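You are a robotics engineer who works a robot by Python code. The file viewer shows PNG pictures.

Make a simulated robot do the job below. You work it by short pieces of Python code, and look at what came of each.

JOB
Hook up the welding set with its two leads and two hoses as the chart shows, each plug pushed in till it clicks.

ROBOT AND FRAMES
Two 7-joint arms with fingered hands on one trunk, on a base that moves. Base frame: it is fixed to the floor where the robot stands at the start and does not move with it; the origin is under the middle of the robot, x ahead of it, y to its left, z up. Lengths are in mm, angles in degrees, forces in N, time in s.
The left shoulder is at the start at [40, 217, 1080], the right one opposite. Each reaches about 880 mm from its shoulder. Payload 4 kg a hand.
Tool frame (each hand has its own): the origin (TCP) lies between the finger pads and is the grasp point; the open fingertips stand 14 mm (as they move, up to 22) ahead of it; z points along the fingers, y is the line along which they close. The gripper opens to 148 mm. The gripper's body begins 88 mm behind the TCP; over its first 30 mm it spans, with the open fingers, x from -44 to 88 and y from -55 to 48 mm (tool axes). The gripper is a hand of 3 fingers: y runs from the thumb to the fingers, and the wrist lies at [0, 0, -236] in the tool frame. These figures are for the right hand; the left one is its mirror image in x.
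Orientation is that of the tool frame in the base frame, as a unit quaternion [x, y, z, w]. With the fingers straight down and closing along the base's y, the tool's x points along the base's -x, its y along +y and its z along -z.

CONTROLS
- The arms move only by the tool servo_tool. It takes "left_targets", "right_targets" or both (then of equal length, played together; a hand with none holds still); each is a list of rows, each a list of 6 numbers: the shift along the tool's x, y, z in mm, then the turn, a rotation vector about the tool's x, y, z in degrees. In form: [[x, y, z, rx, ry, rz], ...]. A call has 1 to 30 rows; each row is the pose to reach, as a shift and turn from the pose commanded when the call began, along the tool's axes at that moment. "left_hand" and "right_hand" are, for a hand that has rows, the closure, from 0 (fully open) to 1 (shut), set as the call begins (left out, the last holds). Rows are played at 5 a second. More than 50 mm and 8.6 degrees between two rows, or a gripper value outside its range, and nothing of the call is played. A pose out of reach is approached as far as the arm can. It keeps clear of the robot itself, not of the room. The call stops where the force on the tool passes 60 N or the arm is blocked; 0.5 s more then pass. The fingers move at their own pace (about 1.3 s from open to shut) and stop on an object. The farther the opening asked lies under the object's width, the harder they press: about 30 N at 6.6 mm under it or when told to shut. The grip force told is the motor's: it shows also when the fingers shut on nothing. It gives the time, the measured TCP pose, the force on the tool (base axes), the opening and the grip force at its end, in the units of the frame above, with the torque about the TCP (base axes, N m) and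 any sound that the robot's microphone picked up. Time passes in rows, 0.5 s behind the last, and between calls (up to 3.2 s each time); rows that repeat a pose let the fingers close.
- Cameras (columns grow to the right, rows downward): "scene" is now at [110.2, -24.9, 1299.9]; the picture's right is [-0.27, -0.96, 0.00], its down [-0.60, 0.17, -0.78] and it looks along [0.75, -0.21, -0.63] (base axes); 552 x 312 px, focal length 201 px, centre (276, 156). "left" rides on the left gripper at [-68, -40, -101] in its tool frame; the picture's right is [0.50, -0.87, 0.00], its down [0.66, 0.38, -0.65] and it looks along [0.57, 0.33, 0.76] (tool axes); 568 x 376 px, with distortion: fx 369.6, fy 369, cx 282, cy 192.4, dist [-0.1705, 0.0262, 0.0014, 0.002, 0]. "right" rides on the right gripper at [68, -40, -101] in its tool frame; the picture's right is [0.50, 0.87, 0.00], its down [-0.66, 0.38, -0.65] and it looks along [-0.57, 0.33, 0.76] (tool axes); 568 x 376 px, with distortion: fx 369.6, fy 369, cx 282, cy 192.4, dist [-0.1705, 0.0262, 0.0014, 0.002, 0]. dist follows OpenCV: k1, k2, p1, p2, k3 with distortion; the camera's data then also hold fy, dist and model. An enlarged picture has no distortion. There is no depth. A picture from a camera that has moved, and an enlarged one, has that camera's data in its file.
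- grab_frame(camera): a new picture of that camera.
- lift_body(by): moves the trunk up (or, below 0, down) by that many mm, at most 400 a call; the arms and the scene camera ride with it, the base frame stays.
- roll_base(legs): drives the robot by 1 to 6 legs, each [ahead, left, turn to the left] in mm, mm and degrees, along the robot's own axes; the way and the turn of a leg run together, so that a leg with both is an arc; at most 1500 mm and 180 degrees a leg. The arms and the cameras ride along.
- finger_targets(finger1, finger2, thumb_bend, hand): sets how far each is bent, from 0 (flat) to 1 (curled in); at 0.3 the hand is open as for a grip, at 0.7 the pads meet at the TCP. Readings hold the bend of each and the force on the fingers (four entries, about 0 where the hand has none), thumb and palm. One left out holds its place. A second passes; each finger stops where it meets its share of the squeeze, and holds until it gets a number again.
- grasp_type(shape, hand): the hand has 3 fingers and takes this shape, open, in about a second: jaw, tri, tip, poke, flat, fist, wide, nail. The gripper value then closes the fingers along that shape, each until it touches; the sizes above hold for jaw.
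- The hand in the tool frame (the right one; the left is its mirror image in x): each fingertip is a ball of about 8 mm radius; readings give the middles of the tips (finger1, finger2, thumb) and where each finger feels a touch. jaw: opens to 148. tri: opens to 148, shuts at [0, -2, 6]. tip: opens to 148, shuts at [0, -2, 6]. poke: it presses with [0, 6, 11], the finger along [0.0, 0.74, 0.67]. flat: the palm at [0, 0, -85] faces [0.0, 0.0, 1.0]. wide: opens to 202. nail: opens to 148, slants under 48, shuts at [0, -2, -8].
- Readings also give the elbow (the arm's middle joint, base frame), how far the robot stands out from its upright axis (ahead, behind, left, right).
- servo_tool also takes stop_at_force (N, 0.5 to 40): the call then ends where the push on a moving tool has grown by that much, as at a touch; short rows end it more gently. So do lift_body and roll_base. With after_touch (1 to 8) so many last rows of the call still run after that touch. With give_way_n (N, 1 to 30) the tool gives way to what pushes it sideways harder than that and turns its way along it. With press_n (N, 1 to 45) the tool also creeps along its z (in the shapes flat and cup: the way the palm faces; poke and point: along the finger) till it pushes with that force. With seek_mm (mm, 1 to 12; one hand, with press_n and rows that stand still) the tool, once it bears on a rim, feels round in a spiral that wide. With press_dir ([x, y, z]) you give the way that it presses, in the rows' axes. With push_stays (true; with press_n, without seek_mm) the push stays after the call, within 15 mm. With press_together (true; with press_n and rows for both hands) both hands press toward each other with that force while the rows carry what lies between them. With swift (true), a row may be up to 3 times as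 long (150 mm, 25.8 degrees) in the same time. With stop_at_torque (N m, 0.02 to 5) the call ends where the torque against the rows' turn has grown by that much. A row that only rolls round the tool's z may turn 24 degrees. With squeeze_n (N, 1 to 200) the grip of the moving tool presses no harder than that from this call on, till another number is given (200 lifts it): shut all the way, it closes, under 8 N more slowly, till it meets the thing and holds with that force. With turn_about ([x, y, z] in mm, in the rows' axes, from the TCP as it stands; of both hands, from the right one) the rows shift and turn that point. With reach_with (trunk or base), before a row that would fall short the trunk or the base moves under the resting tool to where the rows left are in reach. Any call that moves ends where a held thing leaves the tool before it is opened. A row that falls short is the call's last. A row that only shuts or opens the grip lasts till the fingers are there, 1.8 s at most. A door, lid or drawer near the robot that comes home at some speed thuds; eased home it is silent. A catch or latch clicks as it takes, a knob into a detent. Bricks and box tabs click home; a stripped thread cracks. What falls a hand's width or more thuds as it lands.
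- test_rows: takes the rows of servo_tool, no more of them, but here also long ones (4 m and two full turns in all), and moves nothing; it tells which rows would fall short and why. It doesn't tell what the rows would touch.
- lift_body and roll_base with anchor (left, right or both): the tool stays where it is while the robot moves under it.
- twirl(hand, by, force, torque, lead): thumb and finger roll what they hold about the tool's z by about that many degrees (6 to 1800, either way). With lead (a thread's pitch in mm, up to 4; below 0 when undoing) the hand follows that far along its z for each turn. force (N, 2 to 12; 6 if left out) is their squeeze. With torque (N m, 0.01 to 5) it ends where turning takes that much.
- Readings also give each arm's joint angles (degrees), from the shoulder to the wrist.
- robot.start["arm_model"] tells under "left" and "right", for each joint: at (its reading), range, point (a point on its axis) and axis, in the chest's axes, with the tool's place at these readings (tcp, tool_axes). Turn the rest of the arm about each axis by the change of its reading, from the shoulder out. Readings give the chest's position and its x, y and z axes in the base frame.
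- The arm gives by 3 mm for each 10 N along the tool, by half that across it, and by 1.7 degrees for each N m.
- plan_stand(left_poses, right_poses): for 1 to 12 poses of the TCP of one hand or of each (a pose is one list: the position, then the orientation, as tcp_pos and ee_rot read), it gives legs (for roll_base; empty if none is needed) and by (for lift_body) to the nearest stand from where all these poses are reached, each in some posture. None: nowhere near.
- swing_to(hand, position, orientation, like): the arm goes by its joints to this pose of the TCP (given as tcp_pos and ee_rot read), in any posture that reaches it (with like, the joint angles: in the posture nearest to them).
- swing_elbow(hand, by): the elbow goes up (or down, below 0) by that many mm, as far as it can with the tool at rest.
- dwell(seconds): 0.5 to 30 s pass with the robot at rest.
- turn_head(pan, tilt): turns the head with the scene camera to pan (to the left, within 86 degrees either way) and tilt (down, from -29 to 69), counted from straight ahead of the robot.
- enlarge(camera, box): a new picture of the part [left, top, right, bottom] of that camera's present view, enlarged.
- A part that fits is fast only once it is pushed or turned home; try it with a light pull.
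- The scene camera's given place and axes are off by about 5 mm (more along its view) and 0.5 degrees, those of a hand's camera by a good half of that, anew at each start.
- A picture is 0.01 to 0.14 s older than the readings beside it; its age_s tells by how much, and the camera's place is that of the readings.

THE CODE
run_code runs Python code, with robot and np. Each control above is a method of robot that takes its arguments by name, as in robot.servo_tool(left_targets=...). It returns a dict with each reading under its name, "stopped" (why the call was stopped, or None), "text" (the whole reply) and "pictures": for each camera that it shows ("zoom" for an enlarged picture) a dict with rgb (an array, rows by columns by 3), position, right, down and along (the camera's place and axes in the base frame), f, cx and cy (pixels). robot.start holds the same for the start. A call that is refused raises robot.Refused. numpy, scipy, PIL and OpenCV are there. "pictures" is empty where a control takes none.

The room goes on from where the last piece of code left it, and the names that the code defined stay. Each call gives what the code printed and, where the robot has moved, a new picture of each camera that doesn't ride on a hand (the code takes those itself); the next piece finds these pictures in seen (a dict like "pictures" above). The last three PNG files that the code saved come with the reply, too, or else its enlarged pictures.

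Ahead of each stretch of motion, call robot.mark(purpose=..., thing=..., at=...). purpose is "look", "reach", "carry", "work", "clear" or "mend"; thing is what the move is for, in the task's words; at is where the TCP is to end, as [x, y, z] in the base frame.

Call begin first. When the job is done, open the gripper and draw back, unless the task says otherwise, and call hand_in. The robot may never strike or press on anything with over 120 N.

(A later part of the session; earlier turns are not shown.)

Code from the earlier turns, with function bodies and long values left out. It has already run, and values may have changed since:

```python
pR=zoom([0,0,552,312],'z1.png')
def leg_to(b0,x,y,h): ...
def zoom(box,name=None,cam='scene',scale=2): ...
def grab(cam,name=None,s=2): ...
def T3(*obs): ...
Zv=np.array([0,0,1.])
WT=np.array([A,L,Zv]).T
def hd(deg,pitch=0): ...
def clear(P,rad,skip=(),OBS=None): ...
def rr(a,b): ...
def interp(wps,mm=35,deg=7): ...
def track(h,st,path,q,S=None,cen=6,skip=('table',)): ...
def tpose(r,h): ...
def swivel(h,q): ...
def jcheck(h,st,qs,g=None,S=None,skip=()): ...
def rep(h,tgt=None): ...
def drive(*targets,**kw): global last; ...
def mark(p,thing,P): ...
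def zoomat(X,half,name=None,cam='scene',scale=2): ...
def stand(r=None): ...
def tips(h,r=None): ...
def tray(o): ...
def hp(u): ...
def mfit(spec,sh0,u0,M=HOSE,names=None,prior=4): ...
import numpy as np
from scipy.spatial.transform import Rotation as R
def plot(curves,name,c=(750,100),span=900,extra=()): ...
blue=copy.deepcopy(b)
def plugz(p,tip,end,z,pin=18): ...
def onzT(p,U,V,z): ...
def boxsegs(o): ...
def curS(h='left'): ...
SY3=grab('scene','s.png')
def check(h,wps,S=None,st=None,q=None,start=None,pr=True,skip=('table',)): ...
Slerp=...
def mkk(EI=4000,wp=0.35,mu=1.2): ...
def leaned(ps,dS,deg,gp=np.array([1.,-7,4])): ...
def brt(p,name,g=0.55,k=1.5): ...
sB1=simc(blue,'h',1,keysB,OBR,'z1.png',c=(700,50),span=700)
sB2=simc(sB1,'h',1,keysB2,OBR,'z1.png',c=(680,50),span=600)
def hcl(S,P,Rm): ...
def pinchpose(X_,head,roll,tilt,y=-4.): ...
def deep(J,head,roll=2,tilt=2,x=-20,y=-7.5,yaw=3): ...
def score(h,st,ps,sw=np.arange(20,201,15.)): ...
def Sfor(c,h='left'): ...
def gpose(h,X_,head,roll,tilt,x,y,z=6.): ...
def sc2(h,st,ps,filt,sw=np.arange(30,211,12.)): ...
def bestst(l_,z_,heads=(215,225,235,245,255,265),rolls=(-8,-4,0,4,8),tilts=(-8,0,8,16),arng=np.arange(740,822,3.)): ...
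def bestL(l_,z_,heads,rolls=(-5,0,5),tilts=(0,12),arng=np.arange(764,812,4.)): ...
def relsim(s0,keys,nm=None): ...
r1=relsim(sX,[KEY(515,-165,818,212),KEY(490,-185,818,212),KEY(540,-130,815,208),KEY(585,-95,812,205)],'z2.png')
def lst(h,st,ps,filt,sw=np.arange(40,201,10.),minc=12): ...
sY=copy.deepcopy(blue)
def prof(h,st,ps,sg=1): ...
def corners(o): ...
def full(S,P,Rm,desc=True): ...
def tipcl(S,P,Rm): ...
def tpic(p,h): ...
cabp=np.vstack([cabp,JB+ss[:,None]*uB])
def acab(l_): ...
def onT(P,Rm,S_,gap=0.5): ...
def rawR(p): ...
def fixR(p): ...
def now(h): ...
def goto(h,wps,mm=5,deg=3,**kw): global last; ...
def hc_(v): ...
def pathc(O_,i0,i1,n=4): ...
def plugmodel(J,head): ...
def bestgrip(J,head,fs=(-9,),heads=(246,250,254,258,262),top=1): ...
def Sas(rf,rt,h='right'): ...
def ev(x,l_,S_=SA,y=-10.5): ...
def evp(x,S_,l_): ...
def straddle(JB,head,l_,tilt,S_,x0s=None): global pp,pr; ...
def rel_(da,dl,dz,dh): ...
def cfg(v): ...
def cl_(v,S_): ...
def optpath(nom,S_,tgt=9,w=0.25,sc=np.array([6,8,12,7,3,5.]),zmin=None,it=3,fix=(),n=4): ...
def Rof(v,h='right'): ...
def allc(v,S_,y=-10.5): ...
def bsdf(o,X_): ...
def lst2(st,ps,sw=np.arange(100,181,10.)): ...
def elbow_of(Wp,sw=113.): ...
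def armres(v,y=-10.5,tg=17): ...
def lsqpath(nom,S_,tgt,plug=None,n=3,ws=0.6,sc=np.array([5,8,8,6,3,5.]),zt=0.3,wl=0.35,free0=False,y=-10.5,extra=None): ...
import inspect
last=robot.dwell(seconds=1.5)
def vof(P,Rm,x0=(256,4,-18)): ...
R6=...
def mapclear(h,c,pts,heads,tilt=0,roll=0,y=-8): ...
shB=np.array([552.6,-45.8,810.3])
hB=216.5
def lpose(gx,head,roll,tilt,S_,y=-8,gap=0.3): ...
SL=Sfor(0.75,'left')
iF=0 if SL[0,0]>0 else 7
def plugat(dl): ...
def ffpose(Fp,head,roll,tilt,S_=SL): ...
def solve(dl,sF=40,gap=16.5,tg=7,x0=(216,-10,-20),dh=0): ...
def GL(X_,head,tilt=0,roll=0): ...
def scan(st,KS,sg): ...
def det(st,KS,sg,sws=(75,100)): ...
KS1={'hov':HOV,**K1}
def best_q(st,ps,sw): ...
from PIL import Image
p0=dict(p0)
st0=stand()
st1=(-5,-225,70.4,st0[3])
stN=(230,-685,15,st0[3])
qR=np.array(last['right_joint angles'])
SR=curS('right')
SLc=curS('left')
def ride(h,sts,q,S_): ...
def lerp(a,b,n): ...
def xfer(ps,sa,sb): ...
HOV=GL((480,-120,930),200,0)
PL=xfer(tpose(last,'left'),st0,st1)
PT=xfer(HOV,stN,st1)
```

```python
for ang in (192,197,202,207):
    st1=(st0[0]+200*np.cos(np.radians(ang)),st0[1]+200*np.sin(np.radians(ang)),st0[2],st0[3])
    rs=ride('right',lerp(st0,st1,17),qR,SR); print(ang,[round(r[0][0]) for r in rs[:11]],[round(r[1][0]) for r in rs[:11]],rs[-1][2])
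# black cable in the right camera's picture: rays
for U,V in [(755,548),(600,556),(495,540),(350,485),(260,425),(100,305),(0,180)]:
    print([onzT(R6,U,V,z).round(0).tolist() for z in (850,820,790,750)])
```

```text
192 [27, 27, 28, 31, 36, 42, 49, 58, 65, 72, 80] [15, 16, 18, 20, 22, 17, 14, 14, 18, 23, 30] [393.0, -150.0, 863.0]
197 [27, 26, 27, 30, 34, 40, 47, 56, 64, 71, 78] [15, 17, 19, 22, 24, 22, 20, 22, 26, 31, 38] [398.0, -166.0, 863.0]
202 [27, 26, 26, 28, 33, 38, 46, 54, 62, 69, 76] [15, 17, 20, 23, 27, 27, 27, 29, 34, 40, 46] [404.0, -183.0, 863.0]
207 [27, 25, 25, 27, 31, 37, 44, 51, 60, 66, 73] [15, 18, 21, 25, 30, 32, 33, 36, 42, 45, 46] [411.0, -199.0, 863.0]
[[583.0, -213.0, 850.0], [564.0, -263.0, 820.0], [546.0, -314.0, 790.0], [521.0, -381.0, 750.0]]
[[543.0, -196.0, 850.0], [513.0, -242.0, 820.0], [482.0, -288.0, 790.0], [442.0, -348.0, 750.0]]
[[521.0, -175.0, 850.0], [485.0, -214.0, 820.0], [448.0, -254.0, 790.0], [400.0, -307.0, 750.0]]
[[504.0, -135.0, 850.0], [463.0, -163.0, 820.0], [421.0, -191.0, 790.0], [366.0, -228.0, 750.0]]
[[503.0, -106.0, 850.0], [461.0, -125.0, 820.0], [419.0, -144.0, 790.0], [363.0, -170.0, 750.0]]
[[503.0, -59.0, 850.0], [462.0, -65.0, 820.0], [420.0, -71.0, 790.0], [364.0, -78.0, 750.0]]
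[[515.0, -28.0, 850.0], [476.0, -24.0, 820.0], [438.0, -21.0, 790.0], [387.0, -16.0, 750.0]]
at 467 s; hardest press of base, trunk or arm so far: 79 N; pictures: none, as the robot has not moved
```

```python
ang=200; st1=(st0[0]+200*np.cos(np.radians(ang)),st0[1]+200*np.sin(np.radians(ang)),st0[2],st0[3])
mark('mend','blue hose plug (slipped): draw the right hand clear',xfer(now('right'),st0,st1)[0])
drive(st1[:3])
print(stand(),last['stopped']); rep('right'); rep('left')
```

```text
Traceback (most recent call last):
  File "code413", line 3, in <module>
    drive(st1[:3])
    ~~~~~^^^^^^^^^
TypeError: 'numpy.ndarray' object is not callable
at 469 s; hardest press of base, trunk or arm so far: 79 N; pictures: scene
```

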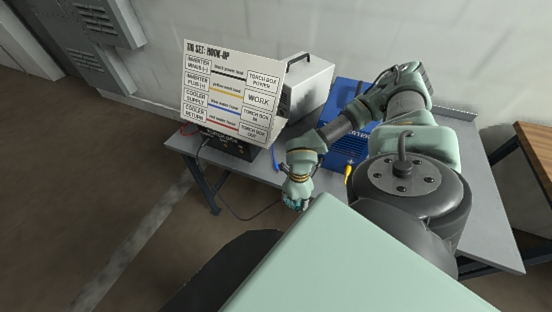

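```python
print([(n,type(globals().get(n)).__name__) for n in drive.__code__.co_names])
print(stand(),last['stopped'],last['time_s'])
# any other helper calling a name that is no longer a function?
import types,dis
bad={}
for k,f in list(globals().items()):
    if isinstance(f,types.FunctionType):
        def walk(c):
            for ins in dis.get_instructions(c):
                if ins.opname=='LOAD_GLOBAL' and 'NULL' in ins.argrepr and ins.argval in globals() and not callable(globals()[ins.argval]) and not isinstance(globals()[ins.argval],types.ModuleType): bad.setdefault(ins.argval,set()).add(k)
            for cc in c.co_consts:
                if isinstance(cc,types.CodeType): walk(cc)
        walk(f.__code__)
print(bad)
```

```text
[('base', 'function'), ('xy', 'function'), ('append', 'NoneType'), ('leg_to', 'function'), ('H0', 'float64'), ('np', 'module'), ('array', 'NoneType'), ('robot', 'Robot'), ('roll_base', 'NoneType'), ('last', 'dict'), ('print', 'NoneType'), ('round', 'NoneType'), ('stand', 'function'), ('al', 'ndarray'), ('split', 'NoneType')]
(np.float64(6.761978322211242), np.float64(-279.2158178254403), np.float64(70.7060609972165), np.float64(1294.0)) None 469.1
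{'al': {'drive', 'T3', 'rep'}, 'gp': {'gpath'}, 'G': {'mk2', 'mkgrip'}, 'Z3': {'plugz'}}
at 469 s; hardest press of base, trunk or arm so far: 79 N; pictures: none, as the robot has not moved
```

```python
for f in (T3,plugz):
    print(f.__name__,[ (i.opname[:9],i.argrepr) for i in dis.get_instructions(f) if i.opname.startswith(('LOAD','CALL','LIST','BINARY','STORE'))][:45])
ins=list(dis.get_instructions(rep)); i0=[i for i,x in enumerate(ins) if x.argval=='al']; print([[ (x.opname[:9],x.argrepr) for x in ins[i-3:i+14]] for i in i0])
```

```text
T3 [('LOAD_GLOB', 'tri + NULL'), ('LOAD_FAST', 'obs'), ('LOAD_FAST', 'o'), ('STORE_FAS', 'o'), ('LOAD_GLOB', 'C + NULL'), ('LOAD_FAST', 'o'), ('CALL', ''), ('LIST_APPE', ''), ('STORE_FAS', 'o'), ('CALL_FUNC', ''), ('STORE_FAS', 'X, e'), ('LOAD_GLOB', 'al + NULL'), ('LOAD_FAST', 'X'), ('CALL', ''), ('LOAD_FAST', 'e'), ('STORE_FAS', 'o')]
plugz [('LOAD_GLOB', 'Z3 + NULL'), ('LOAD_GLOB', 'O + NULL'), ('LOAD_FAST', 'p'), ('LOAD_FAST', 'tip'), ('LIST_EXTE', ''), ('CALL_INTR', 'INTRINSIC_LIST_TO_TUPLE'), ('CALL_FUNC', ''), ('LOAD_FAST', 'z'), ('CALL', ''), ('STORE_FAS', 't'), ('LOAD_GLOB', 'Z3 + NULL'), ('LOAD_GLOB', 'O + NULL'), ('LOAD_FAST', 'p'), ('LOAD_FAST', 'end'), ('LIST_EXTE', ''), ('CALL_INTR', 'INTRINSIC_LIST_TO_TUPLE'), ('CALL_FUNC', ''), ('LOAD_FAST', 'z'), ('CALL', ''), ('STORE_FAS', 'e'), ('LOAD_GLOB', 'unit + NULL'), ('LOAD_FAST', 't, e'), ('BINARY_OP', '-'), ('CALL', ''), ('STORE_FAS', 'u'), ('LOAD_GLOB', 'print + NULL'), ('LOAD_CONS', "'tip'"), ('LOAD_FAST', 't'), ('LOAD_ATTR', 'round + NULL|self'), ('LOAD_CONS', '1'), ('CALL', ''), ('LOAD_CONS', "'junction'"), ('LOAD_FAST', 'e'), ('LOAD_ATTR', 'round + NULL|self'), ('LOAD_CONS', '1'), ('CALL', ''), ('LOAD_CONS', "'len %.1f'"), ('LOAD_GLOB', 'np'), ('LOAD_ATTR', 'linalg'),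 ('LOAD_ATTR', 'norm + NULL|self'), ('LOAD_FAST', 't, e'), ('BINARY_OP', '-'), ('CALL', ''), ('BINARY_OP', '%'), ('LOAD_GLOB', 'hp + NULL')]
[[('CALL', ''), ('CALL', ''), ('LOAD_CONS', "'elbow'"), ('LOAD_GLOB', 'al + NULL'), ('LOAD_GLOB', 'np'), ('LOAD_ATTR', 'array + NULL|self'), ('LOAD_FAST', 'r, h'), ('LOAD_CONS', "'_elbow'"), ('BINARY_OP', '+'), ('BINARY_SU', ''), ('CALL', ''), ('CALL', ''), ('LOAD_ATTR', 'round + NULL|self'), ('LOAD_CONS', '0'), ('CALL', ''), ('LOAD_FAST', 'tgt'), ('POP_JUMP_', 'to L1')]]
at 469 s; hardest press of base, trunk or arm so far: 79 N; pictures: none, as the robot has not moved
```

```python
def al(X_): return WT.T@np.array(X_,float)
def Z3(o,z):
    p_,d_=tray(o); return p_+d_*(z-p_[2])/d_[2]
st1=stand(); stN=(230,-685,15,st1[3])
PL=tpose(last,'left'); PT=xfer(HOV,stN,st1)
Pm=(PL[0]+PT[0])/2; Rmid=GL((0,0,0),157,7)[1]
WLp=[(Pm,Rmid),PT]
oL=check('left',WLp,S=SLc); QL=np.array(oL['q']); print(QL[::6].round(0))
PR=tpose(last,'right'); fw=hd(st1[2]); PR2=(PR[0]+fw*70+np.array([0,0,130.])+hd(st1[2]-90)*0,PR[1]); print(PR2[0])
oR=check('right',[PR2],S=SR)
for r in ride('left',lerp(st1,stN,9),QL[-1],SL): print('L',r)
for r in ride('right',lerp(st1,stN,9),np.array(oR['q'][-1]),SR): print('R',r)
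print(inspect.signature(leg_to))
```

```text
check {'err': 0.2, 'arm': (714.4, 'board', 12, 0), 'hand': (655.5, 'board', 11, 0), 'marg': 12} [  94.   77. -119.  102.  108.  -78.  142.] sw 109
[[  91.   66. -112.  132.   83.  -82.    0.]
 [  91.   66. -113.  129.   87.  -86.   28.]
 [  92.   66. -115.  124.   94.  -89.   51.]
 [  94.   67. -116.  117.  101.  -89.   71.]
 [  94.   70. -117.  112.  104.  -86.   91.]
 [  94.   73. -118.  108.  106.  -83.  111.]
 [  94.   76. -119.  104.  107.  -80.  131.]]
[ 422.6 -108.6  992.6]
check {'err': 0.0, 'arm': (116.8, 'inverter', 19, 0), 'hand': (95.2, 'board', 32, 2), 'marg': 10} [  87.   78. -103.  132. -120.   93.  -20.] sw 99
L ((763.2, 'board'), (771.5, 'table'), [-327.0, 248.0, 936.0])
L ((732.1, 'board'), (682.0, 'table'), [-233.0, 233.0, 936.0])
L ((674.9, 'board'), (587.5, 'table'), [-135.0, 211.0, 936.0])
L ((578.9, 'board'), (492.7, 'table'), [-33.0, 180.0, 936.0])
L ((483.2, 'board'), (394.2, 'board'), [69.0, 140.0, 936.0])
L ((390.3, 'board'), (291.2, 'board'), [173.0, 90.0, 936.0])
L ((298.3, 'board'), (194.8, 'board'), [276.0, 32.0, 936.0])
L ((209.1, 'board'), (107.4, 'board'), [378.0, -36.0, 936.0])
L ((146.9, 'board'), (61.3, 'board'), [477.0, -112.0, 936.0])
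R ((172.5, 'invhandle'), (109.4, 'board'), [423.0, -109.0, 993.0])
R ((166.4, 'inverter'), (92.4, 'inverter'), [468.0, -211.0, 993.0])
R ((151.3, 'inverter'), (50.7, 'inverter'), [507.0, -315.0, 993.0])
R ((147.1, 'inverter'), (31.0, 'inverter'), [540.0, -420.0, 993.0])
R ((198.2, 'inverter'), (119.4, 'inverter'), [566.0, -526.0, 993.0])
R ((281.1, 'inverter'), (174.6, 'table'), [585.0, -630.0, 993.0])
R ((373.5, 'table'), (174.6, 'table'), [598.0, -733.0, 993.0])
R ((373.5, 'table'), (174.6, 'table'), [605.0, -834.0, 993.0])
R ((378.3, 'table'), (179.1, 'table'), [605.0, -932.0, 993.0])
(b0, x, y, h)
at 469 s; hardest press of base, trunk or arm so far: 79 N; pictures: none, as the robot has not moved
```

```python
def arc(sa,sb,n=9):
    th=np.radians(sb[2]-sa[2]); D=np.array(sb[:2])-np.array(sa[:2]); z=complex(*D); out=[]
    for t in np.linspace(0,1,n):
        w=z*t if abs(th)<1e-4 else z*(np.exp(1j*th*t)-1)/(np.exp(1j*th)-1)
        out.append((sa[0]+w.real,sa[1]+w.imag,sa[2]+np.degrees(th)*t,sa[3]))
    return out
PR2=(np.array([st1[0],st1[1],985])+hd(st1[2])*170+hd(st1[2]-90)*430,PR[1]); print(PR2[0])
oR=check('right',[PR2],S=SR)
stM=(120,-620,22,st1[3])
for r,s_ in zip(ride('right',arc(st1,stM)+arc(stM,stN,4),np.array(oR['q'][-1]),SR),arc(st1,stM)+arc(stM,stN,4)): print('R',r,np.round(s_[:3]))
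for r in ride('left',arc(stM,stN,4),QL[-1],SL): print('L',r)
```

```text
[ 468.8 -260.8  985. ]
check {'err': 0.0, 'arm': (117.3, 'inverter', 19, 0), 'hand': (96.2, 'inverter', 32, 10), 'marg': 5} [  77.  107. -100.  139. -122.   89.  -41.] sw 107
R ((168.7, 'inverter'), (96.2, 'inverter'), [469.0, -261.0, 985.0]) [   7. -279.   71.]
R ((150.6, 'inverter'), (62.1, 'inverter'), [498.0, -346.0, 985.0]) [  36. -315.   65.]
R ((152.0, 'inverter'), (40.9, 'inverter'), [517.0, -433.0, 985.0]) [  62. -353.   59.]
R ((195.5, 'inverter'), (101.7, 'inverter'), [528.0, -522.0, 985.0]) [  83. -394.   52.]
R ((264.3, 'inverter'), (167.0, 'table'), [529.0, -611.0, 985.0]) [ 100. -437.   46.]
R ((345.0, 'inverter'), (167.0, 'table'), [520.0, -700.0, 985.0]) [ 112. -482.   40.]
R ((365.9, 'table'), (167.0, 'table'), [502.0, -788.0, 985.0]) [ 120. -528.   34.]
R ((365.9, 'table'), (167.5, 'table'), [475.0, -873.0, 985.0]) [ 122. -574.   28.]
R ((374.5, 'table'), (182.5, 'table'), [439.0, -955.0, 985.0]) [ 120. -620.   22.]
R ((374.5, 'table'), (182.5, 'table'), [439.0, -955.0, 985.0]) [ 120. -620.   22.]
R ((381.9, 'table'), (190.0, 'table'), [462.0, -988.0, 985.0]) [ 158. -640.   20.]
R ((392.7, 'table'), (205.8, 'table'), [485.0, -1022.0, 985.0]) [ 194. -662.   17.]
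R ((406.2, 'table'), (227.2, 'table'), [505.0, -1056.0, 985.0]) [ 230. -685.   15.]
L ((280.1, 'board'), (176.6, 'board'), [296.0, -22.0, 936.0])
L ((228.4, 'board'), (129.4, 'board'), [357.0, -49.0, 936.0])
L ((182.6, 'board'), (89.3, 'board'), [418.0, -80.0, 936.0])
L ((146.9, 'board'), (61.3, 'board'), [477.0, -112.0, 936.0])
at 469 s; hardest press of base, trunk or arm so far: 79 N; pictures: none, as the robot has not moved
```

```python
def rowsfor(h,wps,n):
    P0,R0=now(h); pts=[(P0,R0)]+list(wps)
    L=np.array([max(np.linalg.norm(b[0]-a[0])/40,rr(a[1],b[1])/8,1e-6) for a,b in zip(pts[:-1],pts[1:])]); cs=np.r_[0,np.cumsum(L)]/L.sum(); rows=[]
    for t in np.linspace(0,1,n+1)[1:]:
        i=min(np.searchsorted(cs,t-1e-9)-1,len(L)-1); f=(t-cs[i])/(cs[i+1]-cs[i]); f=min(max(f,0),1); a,b=pts[i],pts[i+1]
        Pk=a[0]+(b[0]-a[0])*f; Rk=Slerp([0,1],R.from_matrix([a[1],b[1]]))(f).as_matrix()
        rows.append([*map(float,R0.T@(Pk-P0)),*map(float,np.degrees(R.from_matrix(R0.T@Rk).as_rotvec()))])
    return rows,L.sum()
PR2=(np.array([st1[0],st1[1],950])+hd(st1[2])*190+hd(st1[2]-90)*440,PR[1])
oR=check('right',[PR2],S=SR)
stM=(50,-570,30,st1[3])
rs=ride('right',arc(st1,stM)+arc(stM,stN,5),np.array(oR['q'][-1]),SR); print([r[1] for r in rs])
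rl,nl=rowsfor('left',WLp,25); rr_,nr=rowsfor('right',[PR2],12); print(nl,nr)
if oR['ok'] and min(r[1][0] for r in rs)>45:
    mark('mend','blue hose plug: bring the left hand to it',HOV[0])
    last=robot.servo_tool(left_targets=rl,right_targets=rr_+[rr_[-1]]*13,left_hand=0.75); rep('left'); rep('right')
```

```text
check {'err': 0.0, 'arm': (115.9, 'inverter', 19, 0), 'hand': (73.7, 'inverter', 32, 9), 'marg': 10} [  75.  102. -105.  132. -123.   82.  -39.] sw 111
[(73.7, 'inverter'), (49.0, 'inverter'), (31.6, 'inverter'), (55.0, 'inverter'), (132.0, 'table'), (132.0, 'table'), (132.0, 'table'), (133.9, 'table'), (141.8, 'table'), (141.8, 'table'), (136.0, 'table'), (143.5, 'table'), (168.9, 'table'), (205.5, 'table')]
24.520883902043657 3.4835392092939657
at 469 s; hardest press of base, trunk or arm so far: 79 N; pictures: none, as the robot has not moved
```

```python
stM=(-30,-580,32,st1[3])
rs=ride('right',arc(st1,stM)+arc(stM,stN,5),np.array(oR['q'][-1]),SR); print([r[1][0] for r in rs])
if oR['ok'] and min(r[1][0] for r in rs)>45:
    mark('mend','blue hose plug: bring the left hand to it',HOV[0])
    last=robot.servo_tool(left_targets=rl,right_targets=rr_+[rr_[-1]]*13,left_hand=0.75); rep('left'); rep('right')
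    if last['stopped'] is None:
        qR=np.array(last['right_joint angles']); qL=np.array(last['left_joint angles'])
        m1=min(r[1][0] for r in ride('right',arc(stand(),stM)+arc(stM,stN,5),qR,SR)); m2=min(r[1][0] for r in ride('left',arc(stM,stN,5),qL,SL)); print(m1,m2)
        if m1>45 and m2>45:
            drive(stM[:3],stN[:3]); rep('left')
```

```text
[73.7, 59.2, 51.8, 76.8, 132.3, 135.0, 142.2, 156.3, 178.7, 178.7, 153.2, 145.4, 167.0, 205.5]
left stop None t 475.2 P [-329.8  247.3  936.5] F [-0.3 -0.1  0.1] T [ 0. -0.  0.] q [  94.   78. -118.  102.  108.  -78.  142.] sw 109 elbow [-484.   43. 1288.] 
  >> left joints allow a turn about the tool's z of: [310.0, -30.0]
  >> right joints allow a turn about the tool's z of: [250.0, -140.0]
  >> hardest press of base, trunk or arm so far: 79 N
  >> stops so far: 2
right stop None t 475.2 P [ 481.4 -244.2  948.1] F [-0.5 -0.5  0.4] T [ 0. -0. -0.] q [  73.  102. -103.  133. -123.   81.  -38.] sw 112 elbow [ 549. -480. 1302.] 
  >> left joints allow a turn about the tool's z of: [310.0, -30.0]
  >> right joints allow a turn about the tool's z of: [250.0, -140.0]
  >> hardest press of base, trunk or arm so far: 79 N
  >> stops so far: 2
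55.6 61.2
stand [ 225.8 -693.8   14.  1293.7] None chest [ 229.7 -692.9 1293.7] [0.0017, 0.0004, 1.0] []
left stop None t 479.9 P [ 483.  -120.1  936.7] F [-0.3 -0.9  0.1] T [ 0. -0.  0.] q [  94.   78. -118.  101.  108.  -78.  141.] sw 109 elbow [ 230. -107. 1290.] 
  >> hardest press of base, trunk or arm so far: 79 N
  >> stops so far: 2
at 480 s; hardest press of base, trunk or arm so far: 79 N; pictures: scene
```

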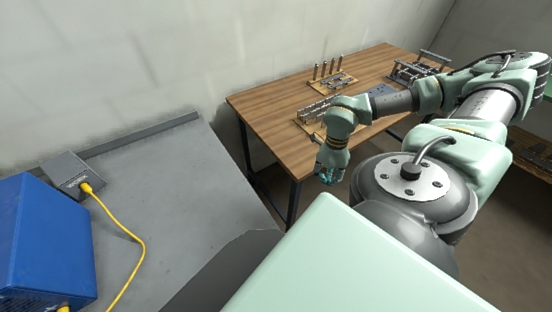

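```python
last=robot.turn_head(pan=52,tilt=45)
Sn=grab('scene'); Zs=zoomat(np.array([570,-40,830.]),200,'zs.png')
L0=grab('left'); brt(L0,'l0.png')
```

```text
at 482 s; hardest press of base, trunk or arm so far: 79 N; pictures: scene, zs.png, l0.png
```

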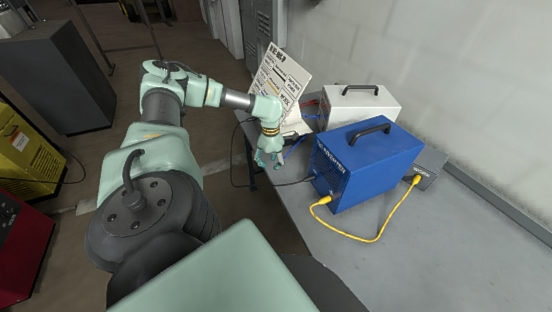

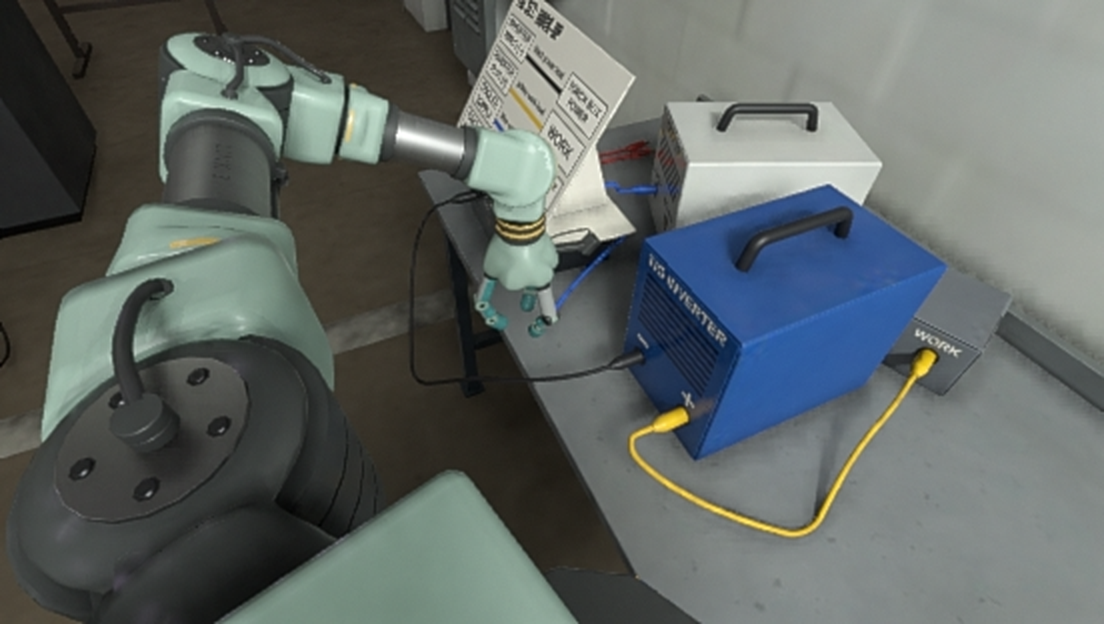

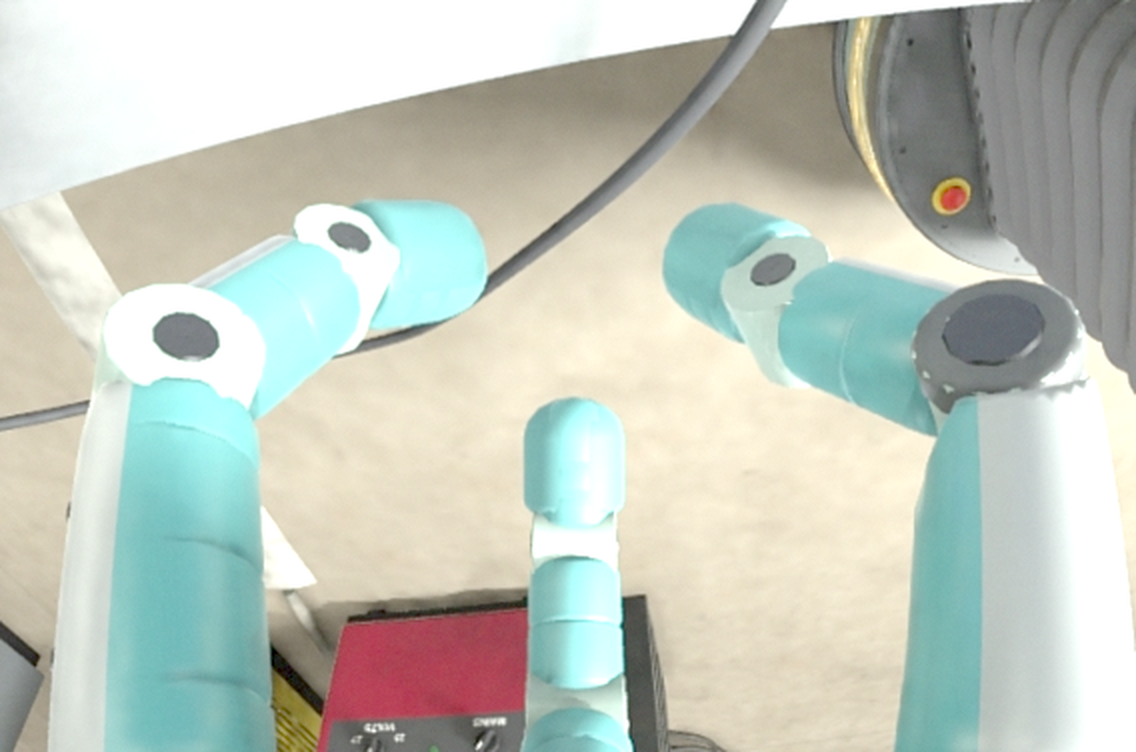

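```python
SL=curS('left'); SL[[4,11,18],3]+=2; print(SL[[0,7,14]].round(1))
F0,x0=solve(0,x0=(210,-12,-20),tg=8)
PS=ffpose(F0,*x0,S_=SL); PH=(PS[0]-PS[1][:,2]*24,PS[1])
PM=(PH[0]-PS[1][:,2]*35+np.array([-8,-10,0.]),PS[1])
o=check('left',[PM,PH,PS],S=SL)
if o['err']<1 and o['arm'][0]>12 and o['hand'][0]>6:
    mark('reach','blue hose plug',PS[0])
    goto('left',[PM,PH],mm=14,deg=4,hold=1)
    L1=grab('left'); brt(L1,'l1.png')
```

```text
[[-22.4  12.9   5.7   8. ]
 [ 22.6  13.    4.8   8. ]
 [  0.  -25.2   6.6   8. ]]
0 J [591. -17. 810.] 216 x [208.8 -11.2 -20. ] (8.0, 'chartbase', 21) h [ 1.5 15.8 -0. ] Jtool [-16.   3.  18.]
check {'err': 0.3, 'arm': (64.7, 'board', 12, 12), 'hand': (3.5, 'chartbase', 4, 8), 'marg': 8} [  75.   61. -120.   77.   72.  -45.  155.] sw 125
at 482 s; hardest press of base, trunk or arm so far: 79 N; pictures: none, as the robot has not moved
```

```python
PM=(PH[0]+np.array([-30,-38,22.]),PS[1])
F3,x3=solve(30,x0=(220,-6,-10),tg=8); F6,x6=solve(62,x0=(230,-3,-4),dh=-8,tg=8)
path=[PM,PH,PS,ffpose(F3,*x3,S_=SL),ffpose(F6,*x6,S_=SL),GL((570,-115,835),215,3),KS1['pull']]
o=check('left',path,S=SL); Q=np.array(o['q'])
for q in Q[::3]: print(q.round(0),round(swivel('left',q)))
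o=check('left',[PM,PH,PS],S=SL)
```

```text
30 J [606. -37. 810.] 228 x [222.4  -6.  -11. ] (8.0, 'chartbase', 21) h [ 1.5  9.1 -0. ] Jtool [-17.   1.  13.]
62 J [625. -54. 810.] 239 x [229.4  -0.3  -1.5] (8.0, 'chartbase', 32) h [ 1.4  1.7 -0. ] Jtool [-19.   4.   7.]
check {'err': 0.3, 'arm': (10.6, 'board', 12, 19), 'hand': (5.0, 'chartbase', 5, 10), 'marg': 6} [ 67.  68. -98.  92. 110. -82. 151.] sw 108
[  93.   77. -119.  101.  103.  -75.  144.] 111
[  87.   74. -120.  100.   85.  -65.  154.] 115
[ 65.  72. -98.  98.  67. -65. 166.] 110
[ 64.  68. -98.  87.  70. -60. 157.] 111
[ 62.  63. -98.  77.  71. -54. 151.] 113
[ 64.  58. -98.  69.  87. -61. 153.] 110
[ 65.  52. -95.  55. 105. -69. 148.] 107
[ 65.  53. -94.  58. 110. -74. 146.] 106
[ 66.  59. -95.  70. 110. -77. 144.] 106
[ 67.  63. -96.  80. 110. -79. 147.] 107
[ 67.  67. -98.  89. 110. -81. 150.] 108
check {'err': 0.3, 'arm': (64.6, 'board', 12, 12), 'hand': (5.0, 'chartbase', 5, 10), 'marg': 6} [ 62.  63. -98.  77.  71. -54. 151.] sw 113
at 482 s; hardest press of base, trunk or arm so far: 79 N; pictures: none, as the robot has not moved
```

```python
PH=(PS[0]-PS[1][:,2]*21+np.array([-1,-2,0.]),PS[1])
PM=(PH[0]+np.array([-28,-40,30.]),GL((0,0,0),201,-12,-7)[1])
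o=check('left',[PM,PH],S=SL)
if o['ok'] and o['hand'][0]>5.5:
    mark('reach','blue hose plug',PS[0])
    goto('left',[PM,PH],mm=11,deg=3,hold=1)
    L1=grab('left'); brt(L1,'l1.png')
```

```text
check {'err': 0.0, 'arm': (77.8, 'inverter', 12, 10), 'hand': (7.7, 'chartbase', 5, 10), 'marg': 14} [  77.   64. -119.   83.   71.  -50.  158.] sw 122
left stop None t 485.5 P [567.9 -38.7 839.4] F [-0.4  0.3  0.3] T [ 0. -0.  0.] q [  76.   65. -117.   83.   71.  -50.  157.] sw 121 elbow [ 299. -124. 1237.] 
  >> left joints allow a turn about the tool's z of: [340.0, -10.0]
  >> hardest press of base, trunk or arm so far: 79 N
  >> stops so far: 2
left tips [[-22.4, 12.9, 5.7], [22.6, 13.0, 4.8], [0.8, -25.2, 6.6]] bend [0.6, 0.6, 0.6] ff [0.0, 0.0, 0.0, 0.0, 0.0, 0.0] w 37.7 gf 0.0
at 486 s; hardest press of base, trunk or arm so far: 79 N; pictures: scene, l1.png
```

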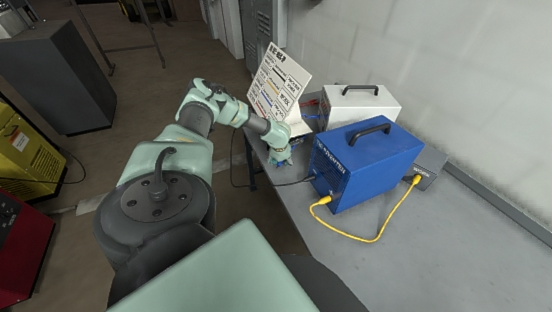

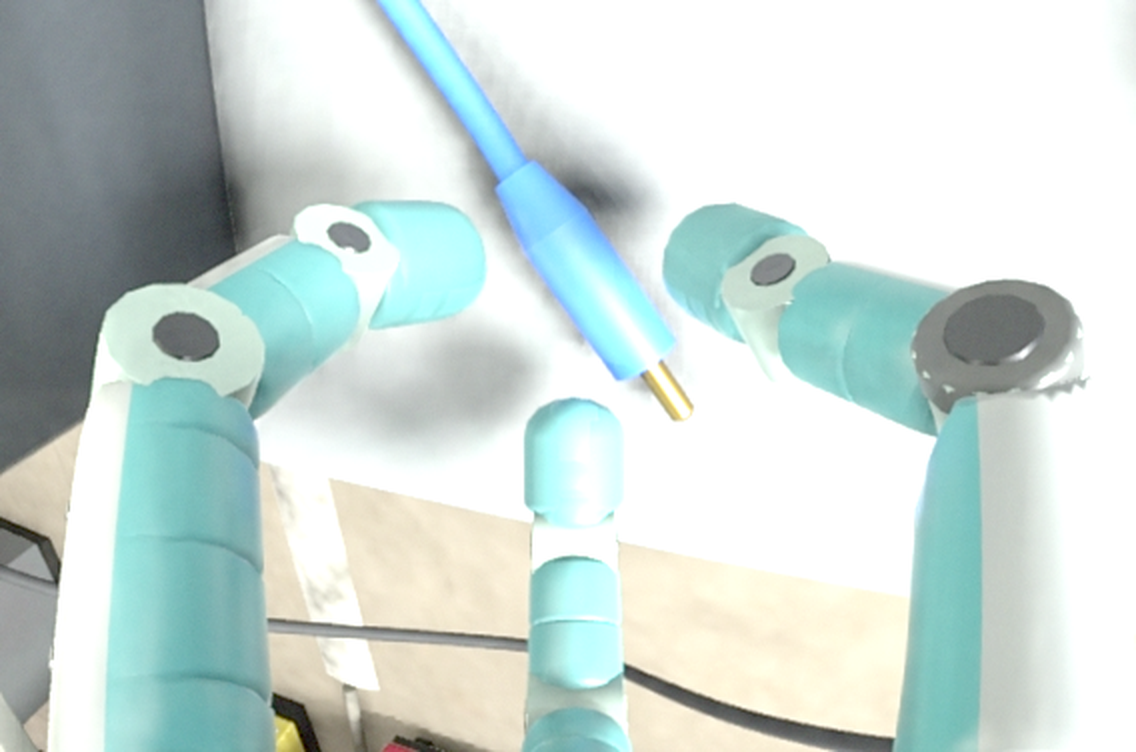

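```python
ZL=zoom([215,60,385,225],'zl.png','left')
```

```text
at 486 s; hardest press of base, trunk or arm so far: 79 N; pictures: zl.png
```

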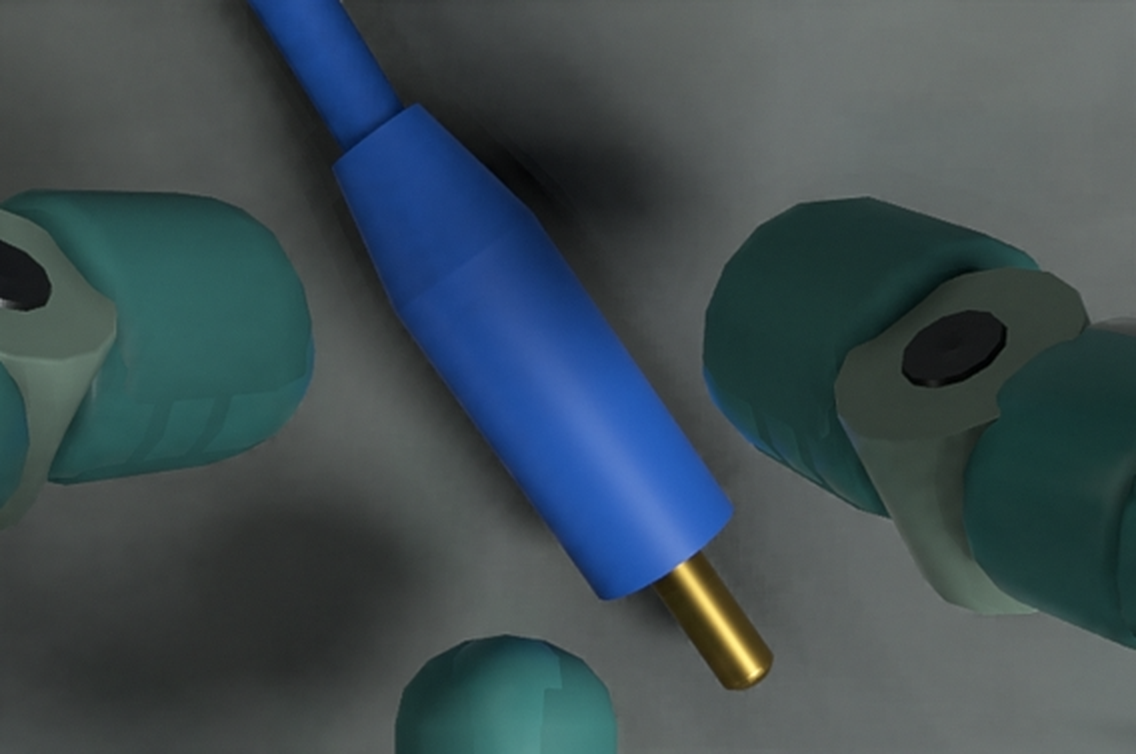

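```python
spec={'side':[(440,374),(510,472),(580,571),(570,270),(640,372),(710,474)],'ring':[(398,315),(535,216)],'sh':[(600,598),(625,596),(715,537),(734,511)],'rear':[(333,167),(420,103)],'pin':[(675,617),(715,675),(722,580),(762,637)],'tiprim':[(738,689),(770,668)]}
sh,u=mfit([(ZL,spec)],shB,hd(hB),prior=5); print('J',sh-48*u)
cm=al(ZL['position']); kk=(810.2-cm[2])/((sh-24*u)[2]-cm[2]); print(cm+(sh-cm)*kk,cm+(sh-48*u-cm)*kk)
```

```text
fit res [0.2, 0.2, 0.1, 0.3, 0.2, 0.2, 0.1, 0.2, 0.1, 0.0, 0.0, 0.0, 0.1, 0.2, 0.0, 0.1, 0.1, 0.1, 0.0, 0.1] sd [0.3 0.2 0.7 0.  0. ]
sh [550.8 -45.8 807.6] (216.1, -1.1) moved [-1.8 -0.  -2.7]
J [589.6 -17.6 808.5]
[551.9 -46.4 809.7] [590.1 -18.6 810.7]
at 486 s; hardest press of base, trunk or arm so far: 79 N; pictures: none, as the robot has not moved
```

```python
JB=np.array([590.3,-18.4,810.3]); hB=216.0; piv=JB+30*hd(hB)-155*hd(hB-4)
def ffpose(Fp,head,roll,tilt,S_=None):
    S_=SL if S_ is None else S_
    return gpose('left',Fp,head,roll,tilt,S_[iF,0],S_[iF,1],S_[iF,2])
Fa,xa=solve(0,gap=18.5,x0=(209,-11,-20),tg=7.5); PSa=ffpose(Fa,*xa)
sweep=[]; x=xa
for dl in (12,25,38,50):
    Fp,x=solve(dl,gap=16,x0=x,tg=8,dh=0); sweep.append(ffpose(Fp,*x))
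sweep=[(P_+[0,0,0.3],R_) for P_,R_ in sweep]; PSa=(PSa[0]+[0,0,0.3],PSa[1])
o=check('left',[PSa]+sweep,S=SL)
if o['err']<1 and o['arm'][0]>10 and o['hand'][0]>5.5 and o['marg']>6:
    goto('left',[PSa],mm=4,stop_at_force=4)
    print(np.round(tips('left'),1).tolist())
    if last['stopped'] is None:
        mark('carry','blue hose plug',sweep[-1][0])
        goto('left',sweep,mm=4,deg=2,stop_at_force=5)
        print(np.round(tips('left'),1).tolist())
    L2=grab('left'); brt(L2,'l2.png')
```

```text
0 J [590. -18. 810.] 216 x [209.6 -10.5 -21.9] (7.5, 'chartbase', 21) h [ 0.3 16.  -0. ] Jtool [-17.  -1.  18.]
12 J [596. -26. 810.] 220 x [214.3  -7.7 -16.9] (8.0, 'chartbase', 21) h [ 0.3 12.4 -0. ] Jtool [-17.   1.  16.]
25 J [602. -35. 810.] 225 x [220.2  -5.4 -12.9] (8.0, 'chartbase', 21) h [ 0.3  9.4 -0. ] Jtool [-18.   1.  13.]
38 J [609. -42. 810.] 230 x [226.5  -3.2  -9.3] (8.0, 'chartbase', 21) h [ 0.3  6.6 -0. ] Jtool [-18.  -0.  11.]
50 J [616. -49. 810.] 234 x [230.9  -1.2  -5.8] (8.0, 'chartbase', 21) h [ 0.3  3.9 -0. ] Jtool [-18.  -0.   9.]
check {'err': 0.3, 'arm': (20.4, 'board', 12, 9), 'hand': (7.4, 'chartbase', 21, 1), 'marg': 14} [  73.   52. -113.   57.  111.  -59.  150.] sw 120
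left stop None t 487.2 P [572.3 -28.5 821.7] F [-0.3 -0.6 -0.3] T [0. 0. 0.] q [  74.   64. -119.   80.   67.  -44.  159.] sw 124 elbow [ 306. -125. 1228.] 
  >> left joints allow a turn about the tool's z of: [340.0, -10.0]
  >> hardest press of base, trunk or arm so far: 79 N
  >> stops so far: 2
left tips [[-22.4, 12.9, 5.7], [22.6, 13.0, 4.8], [0.8, -25.2, 6.6]] bend [0.6, 0.6, 0.6] ff [0.0, 0.0, 0.0, 0.0, 0.0, 0.0] w 37.7 gf 0.1
[[586.1, -6.6, 827.3], [548.2, -24.9, 811.2], [585.6, -48.1, 810.8]]
left stop None t 491.1 P [603.1 -65.2 817.7] F [-0.3  1.2  1.1] T [ 0.  0. -0.] q [  74.   53. -114.   60.  111.  -59.  151.] sw 120 elbow [ 369. -151. 1215.] 
  >> left_touch: [-, [25.1, 7.6, 15.4], -]
  >> left joints allow a turn about the tool's z of: [320.0, -20.0]
  >> hardest press of base, trunk or arm so far: 79 N
  >> stops so far: 2
left tips [[-22.4, 12.9, 5.7], [23.7, 12.4, 5.9], [0.8, -25.2, 6.6]] bend [0.6, 0.6, 0.6] ff [0.0, 2.6, 0.1, 0.0, 0.0, 0.1] w 36.9 gf 0.0
[[607.5, -39.3, 814.4], [578.8, -75.1, 809.8], [622.4, -81.2, 810.6]]
at 491 s; hardest press of base, trunk or arm so far: 79 N; pictures: scene, l2.png
```

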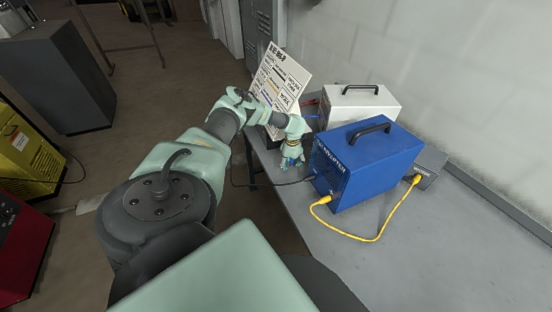

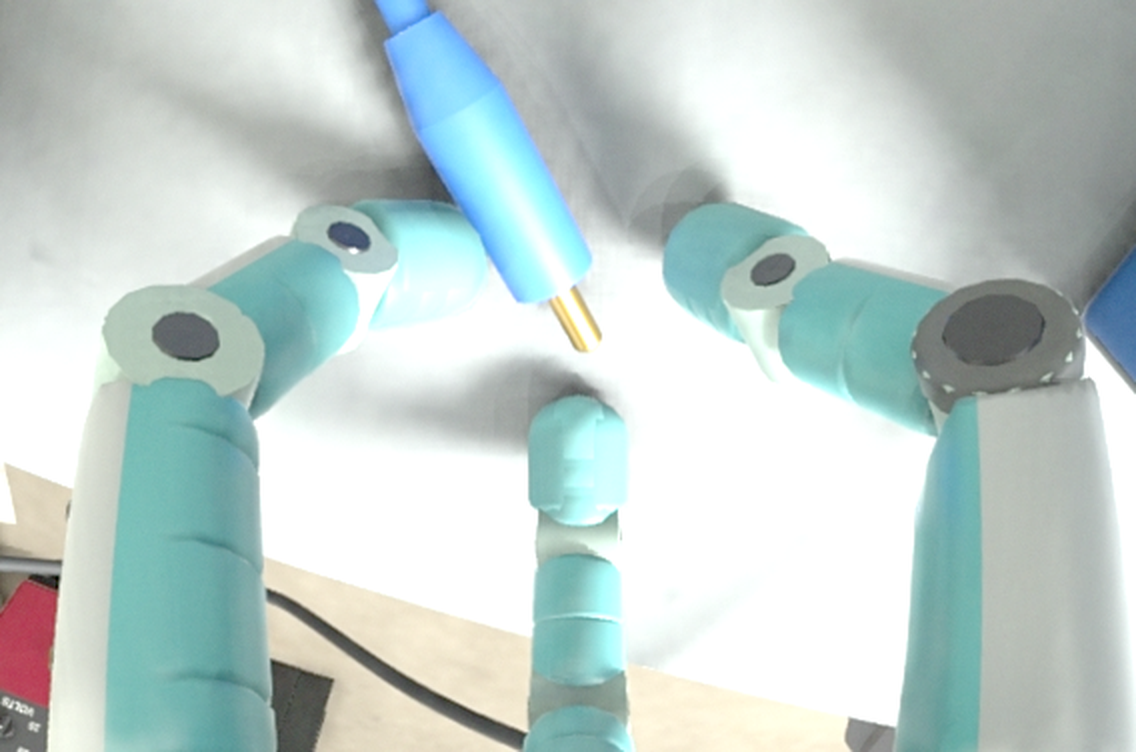

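```python
ZL=zoom([170,0,340,190],'zl.png','left'); Zs=zoom([270,125,330,185],'zs.png','scene')
```

```text
at 491 s; hardest press of base, trunk or arm so far: 79 N; pictures: zl.png, zs.png
```

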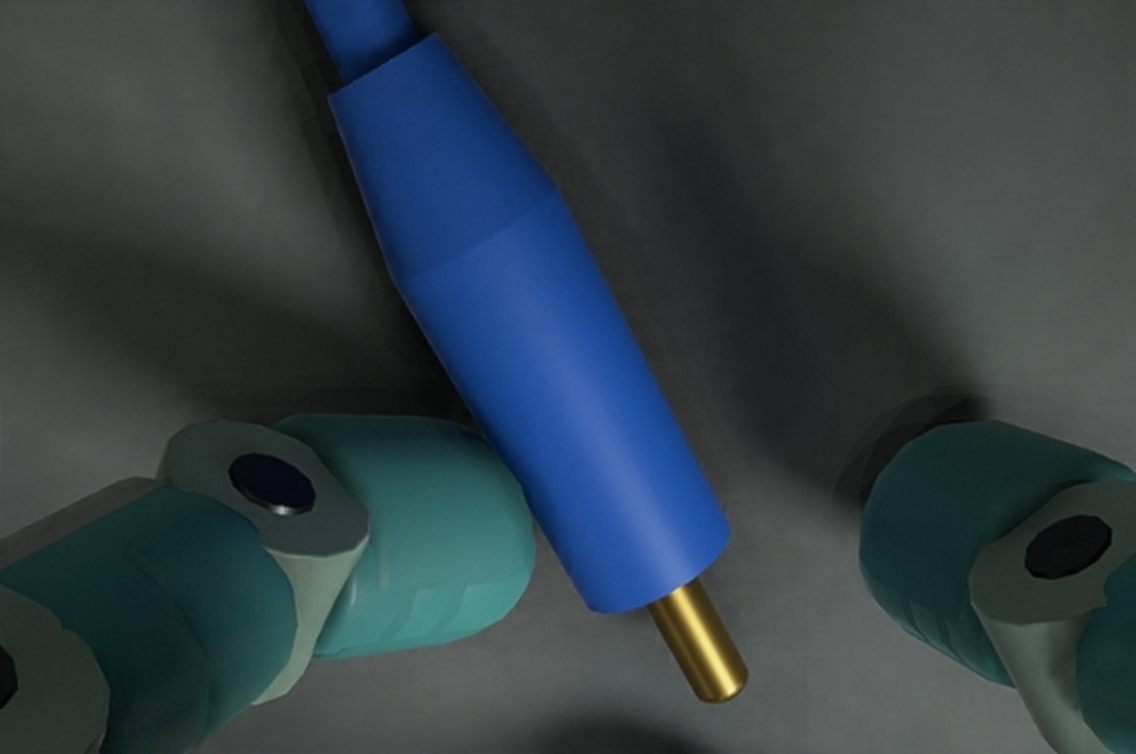

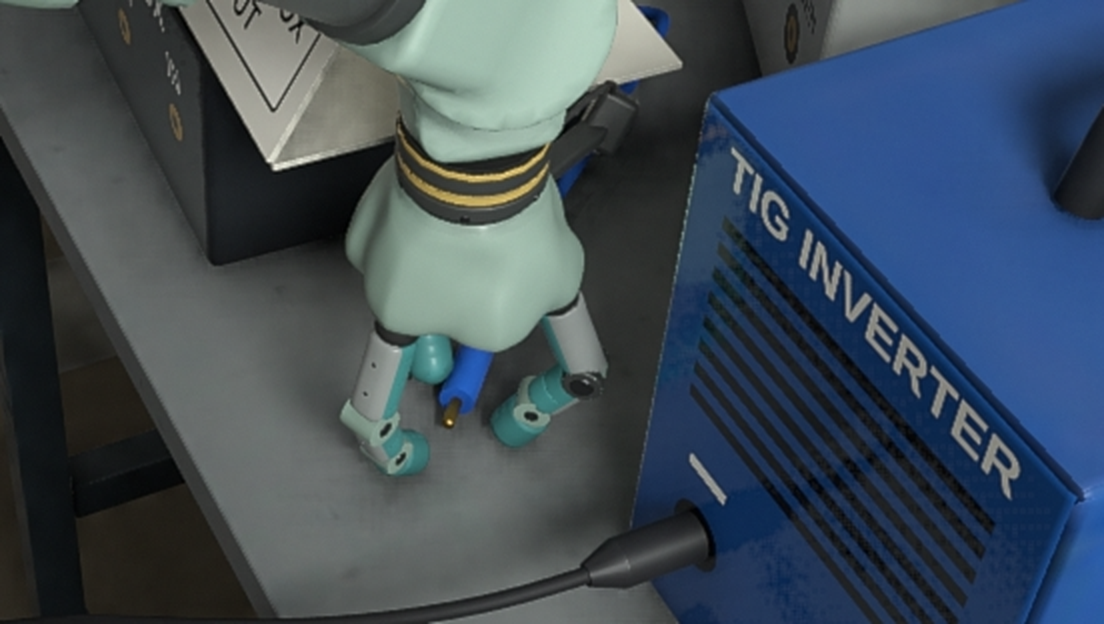

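```python
spec={'side':[(430,345),(490,443),(560,560),(590,255),(650,377),(710,492)],'ring':[(394,278),(557,187)],'sh':[(590,608),(625,611),(715,564),(730,533)],'rear':[(328,97),(435,34)],'pin':[(665,637),(690,685),(712,605),(738,658)],'tiprim':[(715,702),(745,683)]}
sh,u=mfit([(ZL,spec)],[606,-60,810],hd(228),prior=15); print('J',sh-48*u)
cm=al(ZL['position']); kk=(810.2-cm[2])/((sh-24*u)[2]-cm[2]); shB=cm+(sh-cm)*kk; JB=cm+(sh-48*u-cm)*kk; print(shB,JB); hB=hp(u)[0]%360
Pn,Rn=now('left'); print('tool J',Rn.T@(JB-Pn),'sh',Rn.T@(shB-Pn))
for X_ in [(625,-45),(630,-60),(640,-65),(640,-75),(650,-70),(650,-80),(655,-88)]:
    out=[]
    for hh in (205,215,225,235):
        P,Rm=GL((*X_,810.5),hh,0); r=clear(P+SL[:,:3]@Rm.T,SL[:,3],skip=('table',)); out.append((hh,r[0],r[1][:5],r[2]))
    print(X_,out)
```

```text
fit res [0.0, 0.2, 0.3, 0.1, 0.4, 0.3, 0.0, 0.2, 0.4, 0.1, 0.2, 0.3, 0.2, 0.2, 0.2, 0.0, 0.1, 0.3, 0.3, 0.1] sd [0.3 0.1 0.5 0.  0. ]
sh [607.9 -58.8 810.1] (228.8, 5.5) moved [1.9 1.2 0.1]
J [639.3 -22.8 805.6]
[609.1 -58.6 812.4] [640.  -23.3 808. ]
tool J [-55.3  -2.7  16. ] sh [-9.2 -1.   7.1]
(625, -45) [(205, -27.7, 'board', 31), (215, -27.3, 'board', 31), (225, -26.6, 'board', 31), (235, -25.6, 'board', 31)]
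(630, -60) [(205, -12.1, 'board', 31), (215, -11.7, 'board', 31), (225, -11.1, 'board', 31), (235, -18.4, 'chart', 32)]
(640, -65) [(205, -4.5, 'board', 31), (215, -4.3, 'board', 31), (225, -3.8, 'board', 31), (235, -13.9, 'chart', 32)]
(640, -75) [(205, 4.7, 'board', 31), (215, 5.0, 'board', 31), (225, 5.5, 'chart', 21), (235, -3.9, 'chart', 32)]
(650, -70) [(205, 3.5, 'chart', 21), (215, 1.9, 'chart', 21), (225, 1.2, 'chart', 21), (235, -9.3, 'chart', 32)]
(650, -80) [(205, 12.1, 'chart', 21), (215, 10.2, 'chart', 21), (225, 9.4, 'chart', 21), (235, 0.6, 'chart', 32)]
(655, -88) [(205, 13.0, 'inver', 18), (215, 17.1, 'inver', 18), (225, 16.4, 'chart', 21), (235, 8.4, 'chart', 32)]
at 491 s; hardest press of base, trunk or arm so far: 79 N; pictures: none, as the robot has not moved
```

```python
Zh=zoom([292,92,338,140],'zh.png','scene'); brt(Zh,'zh.png')
plot([blue.pts(),sY.pts(),sB1.pts(),r1.pts(),sB2.pts()],'pl.png',c=(700,50),span=600)
```

```text
at 491 s; hardest press of base, trunk or arm so far: 79 N; pictures: zh.png, pl.png
```

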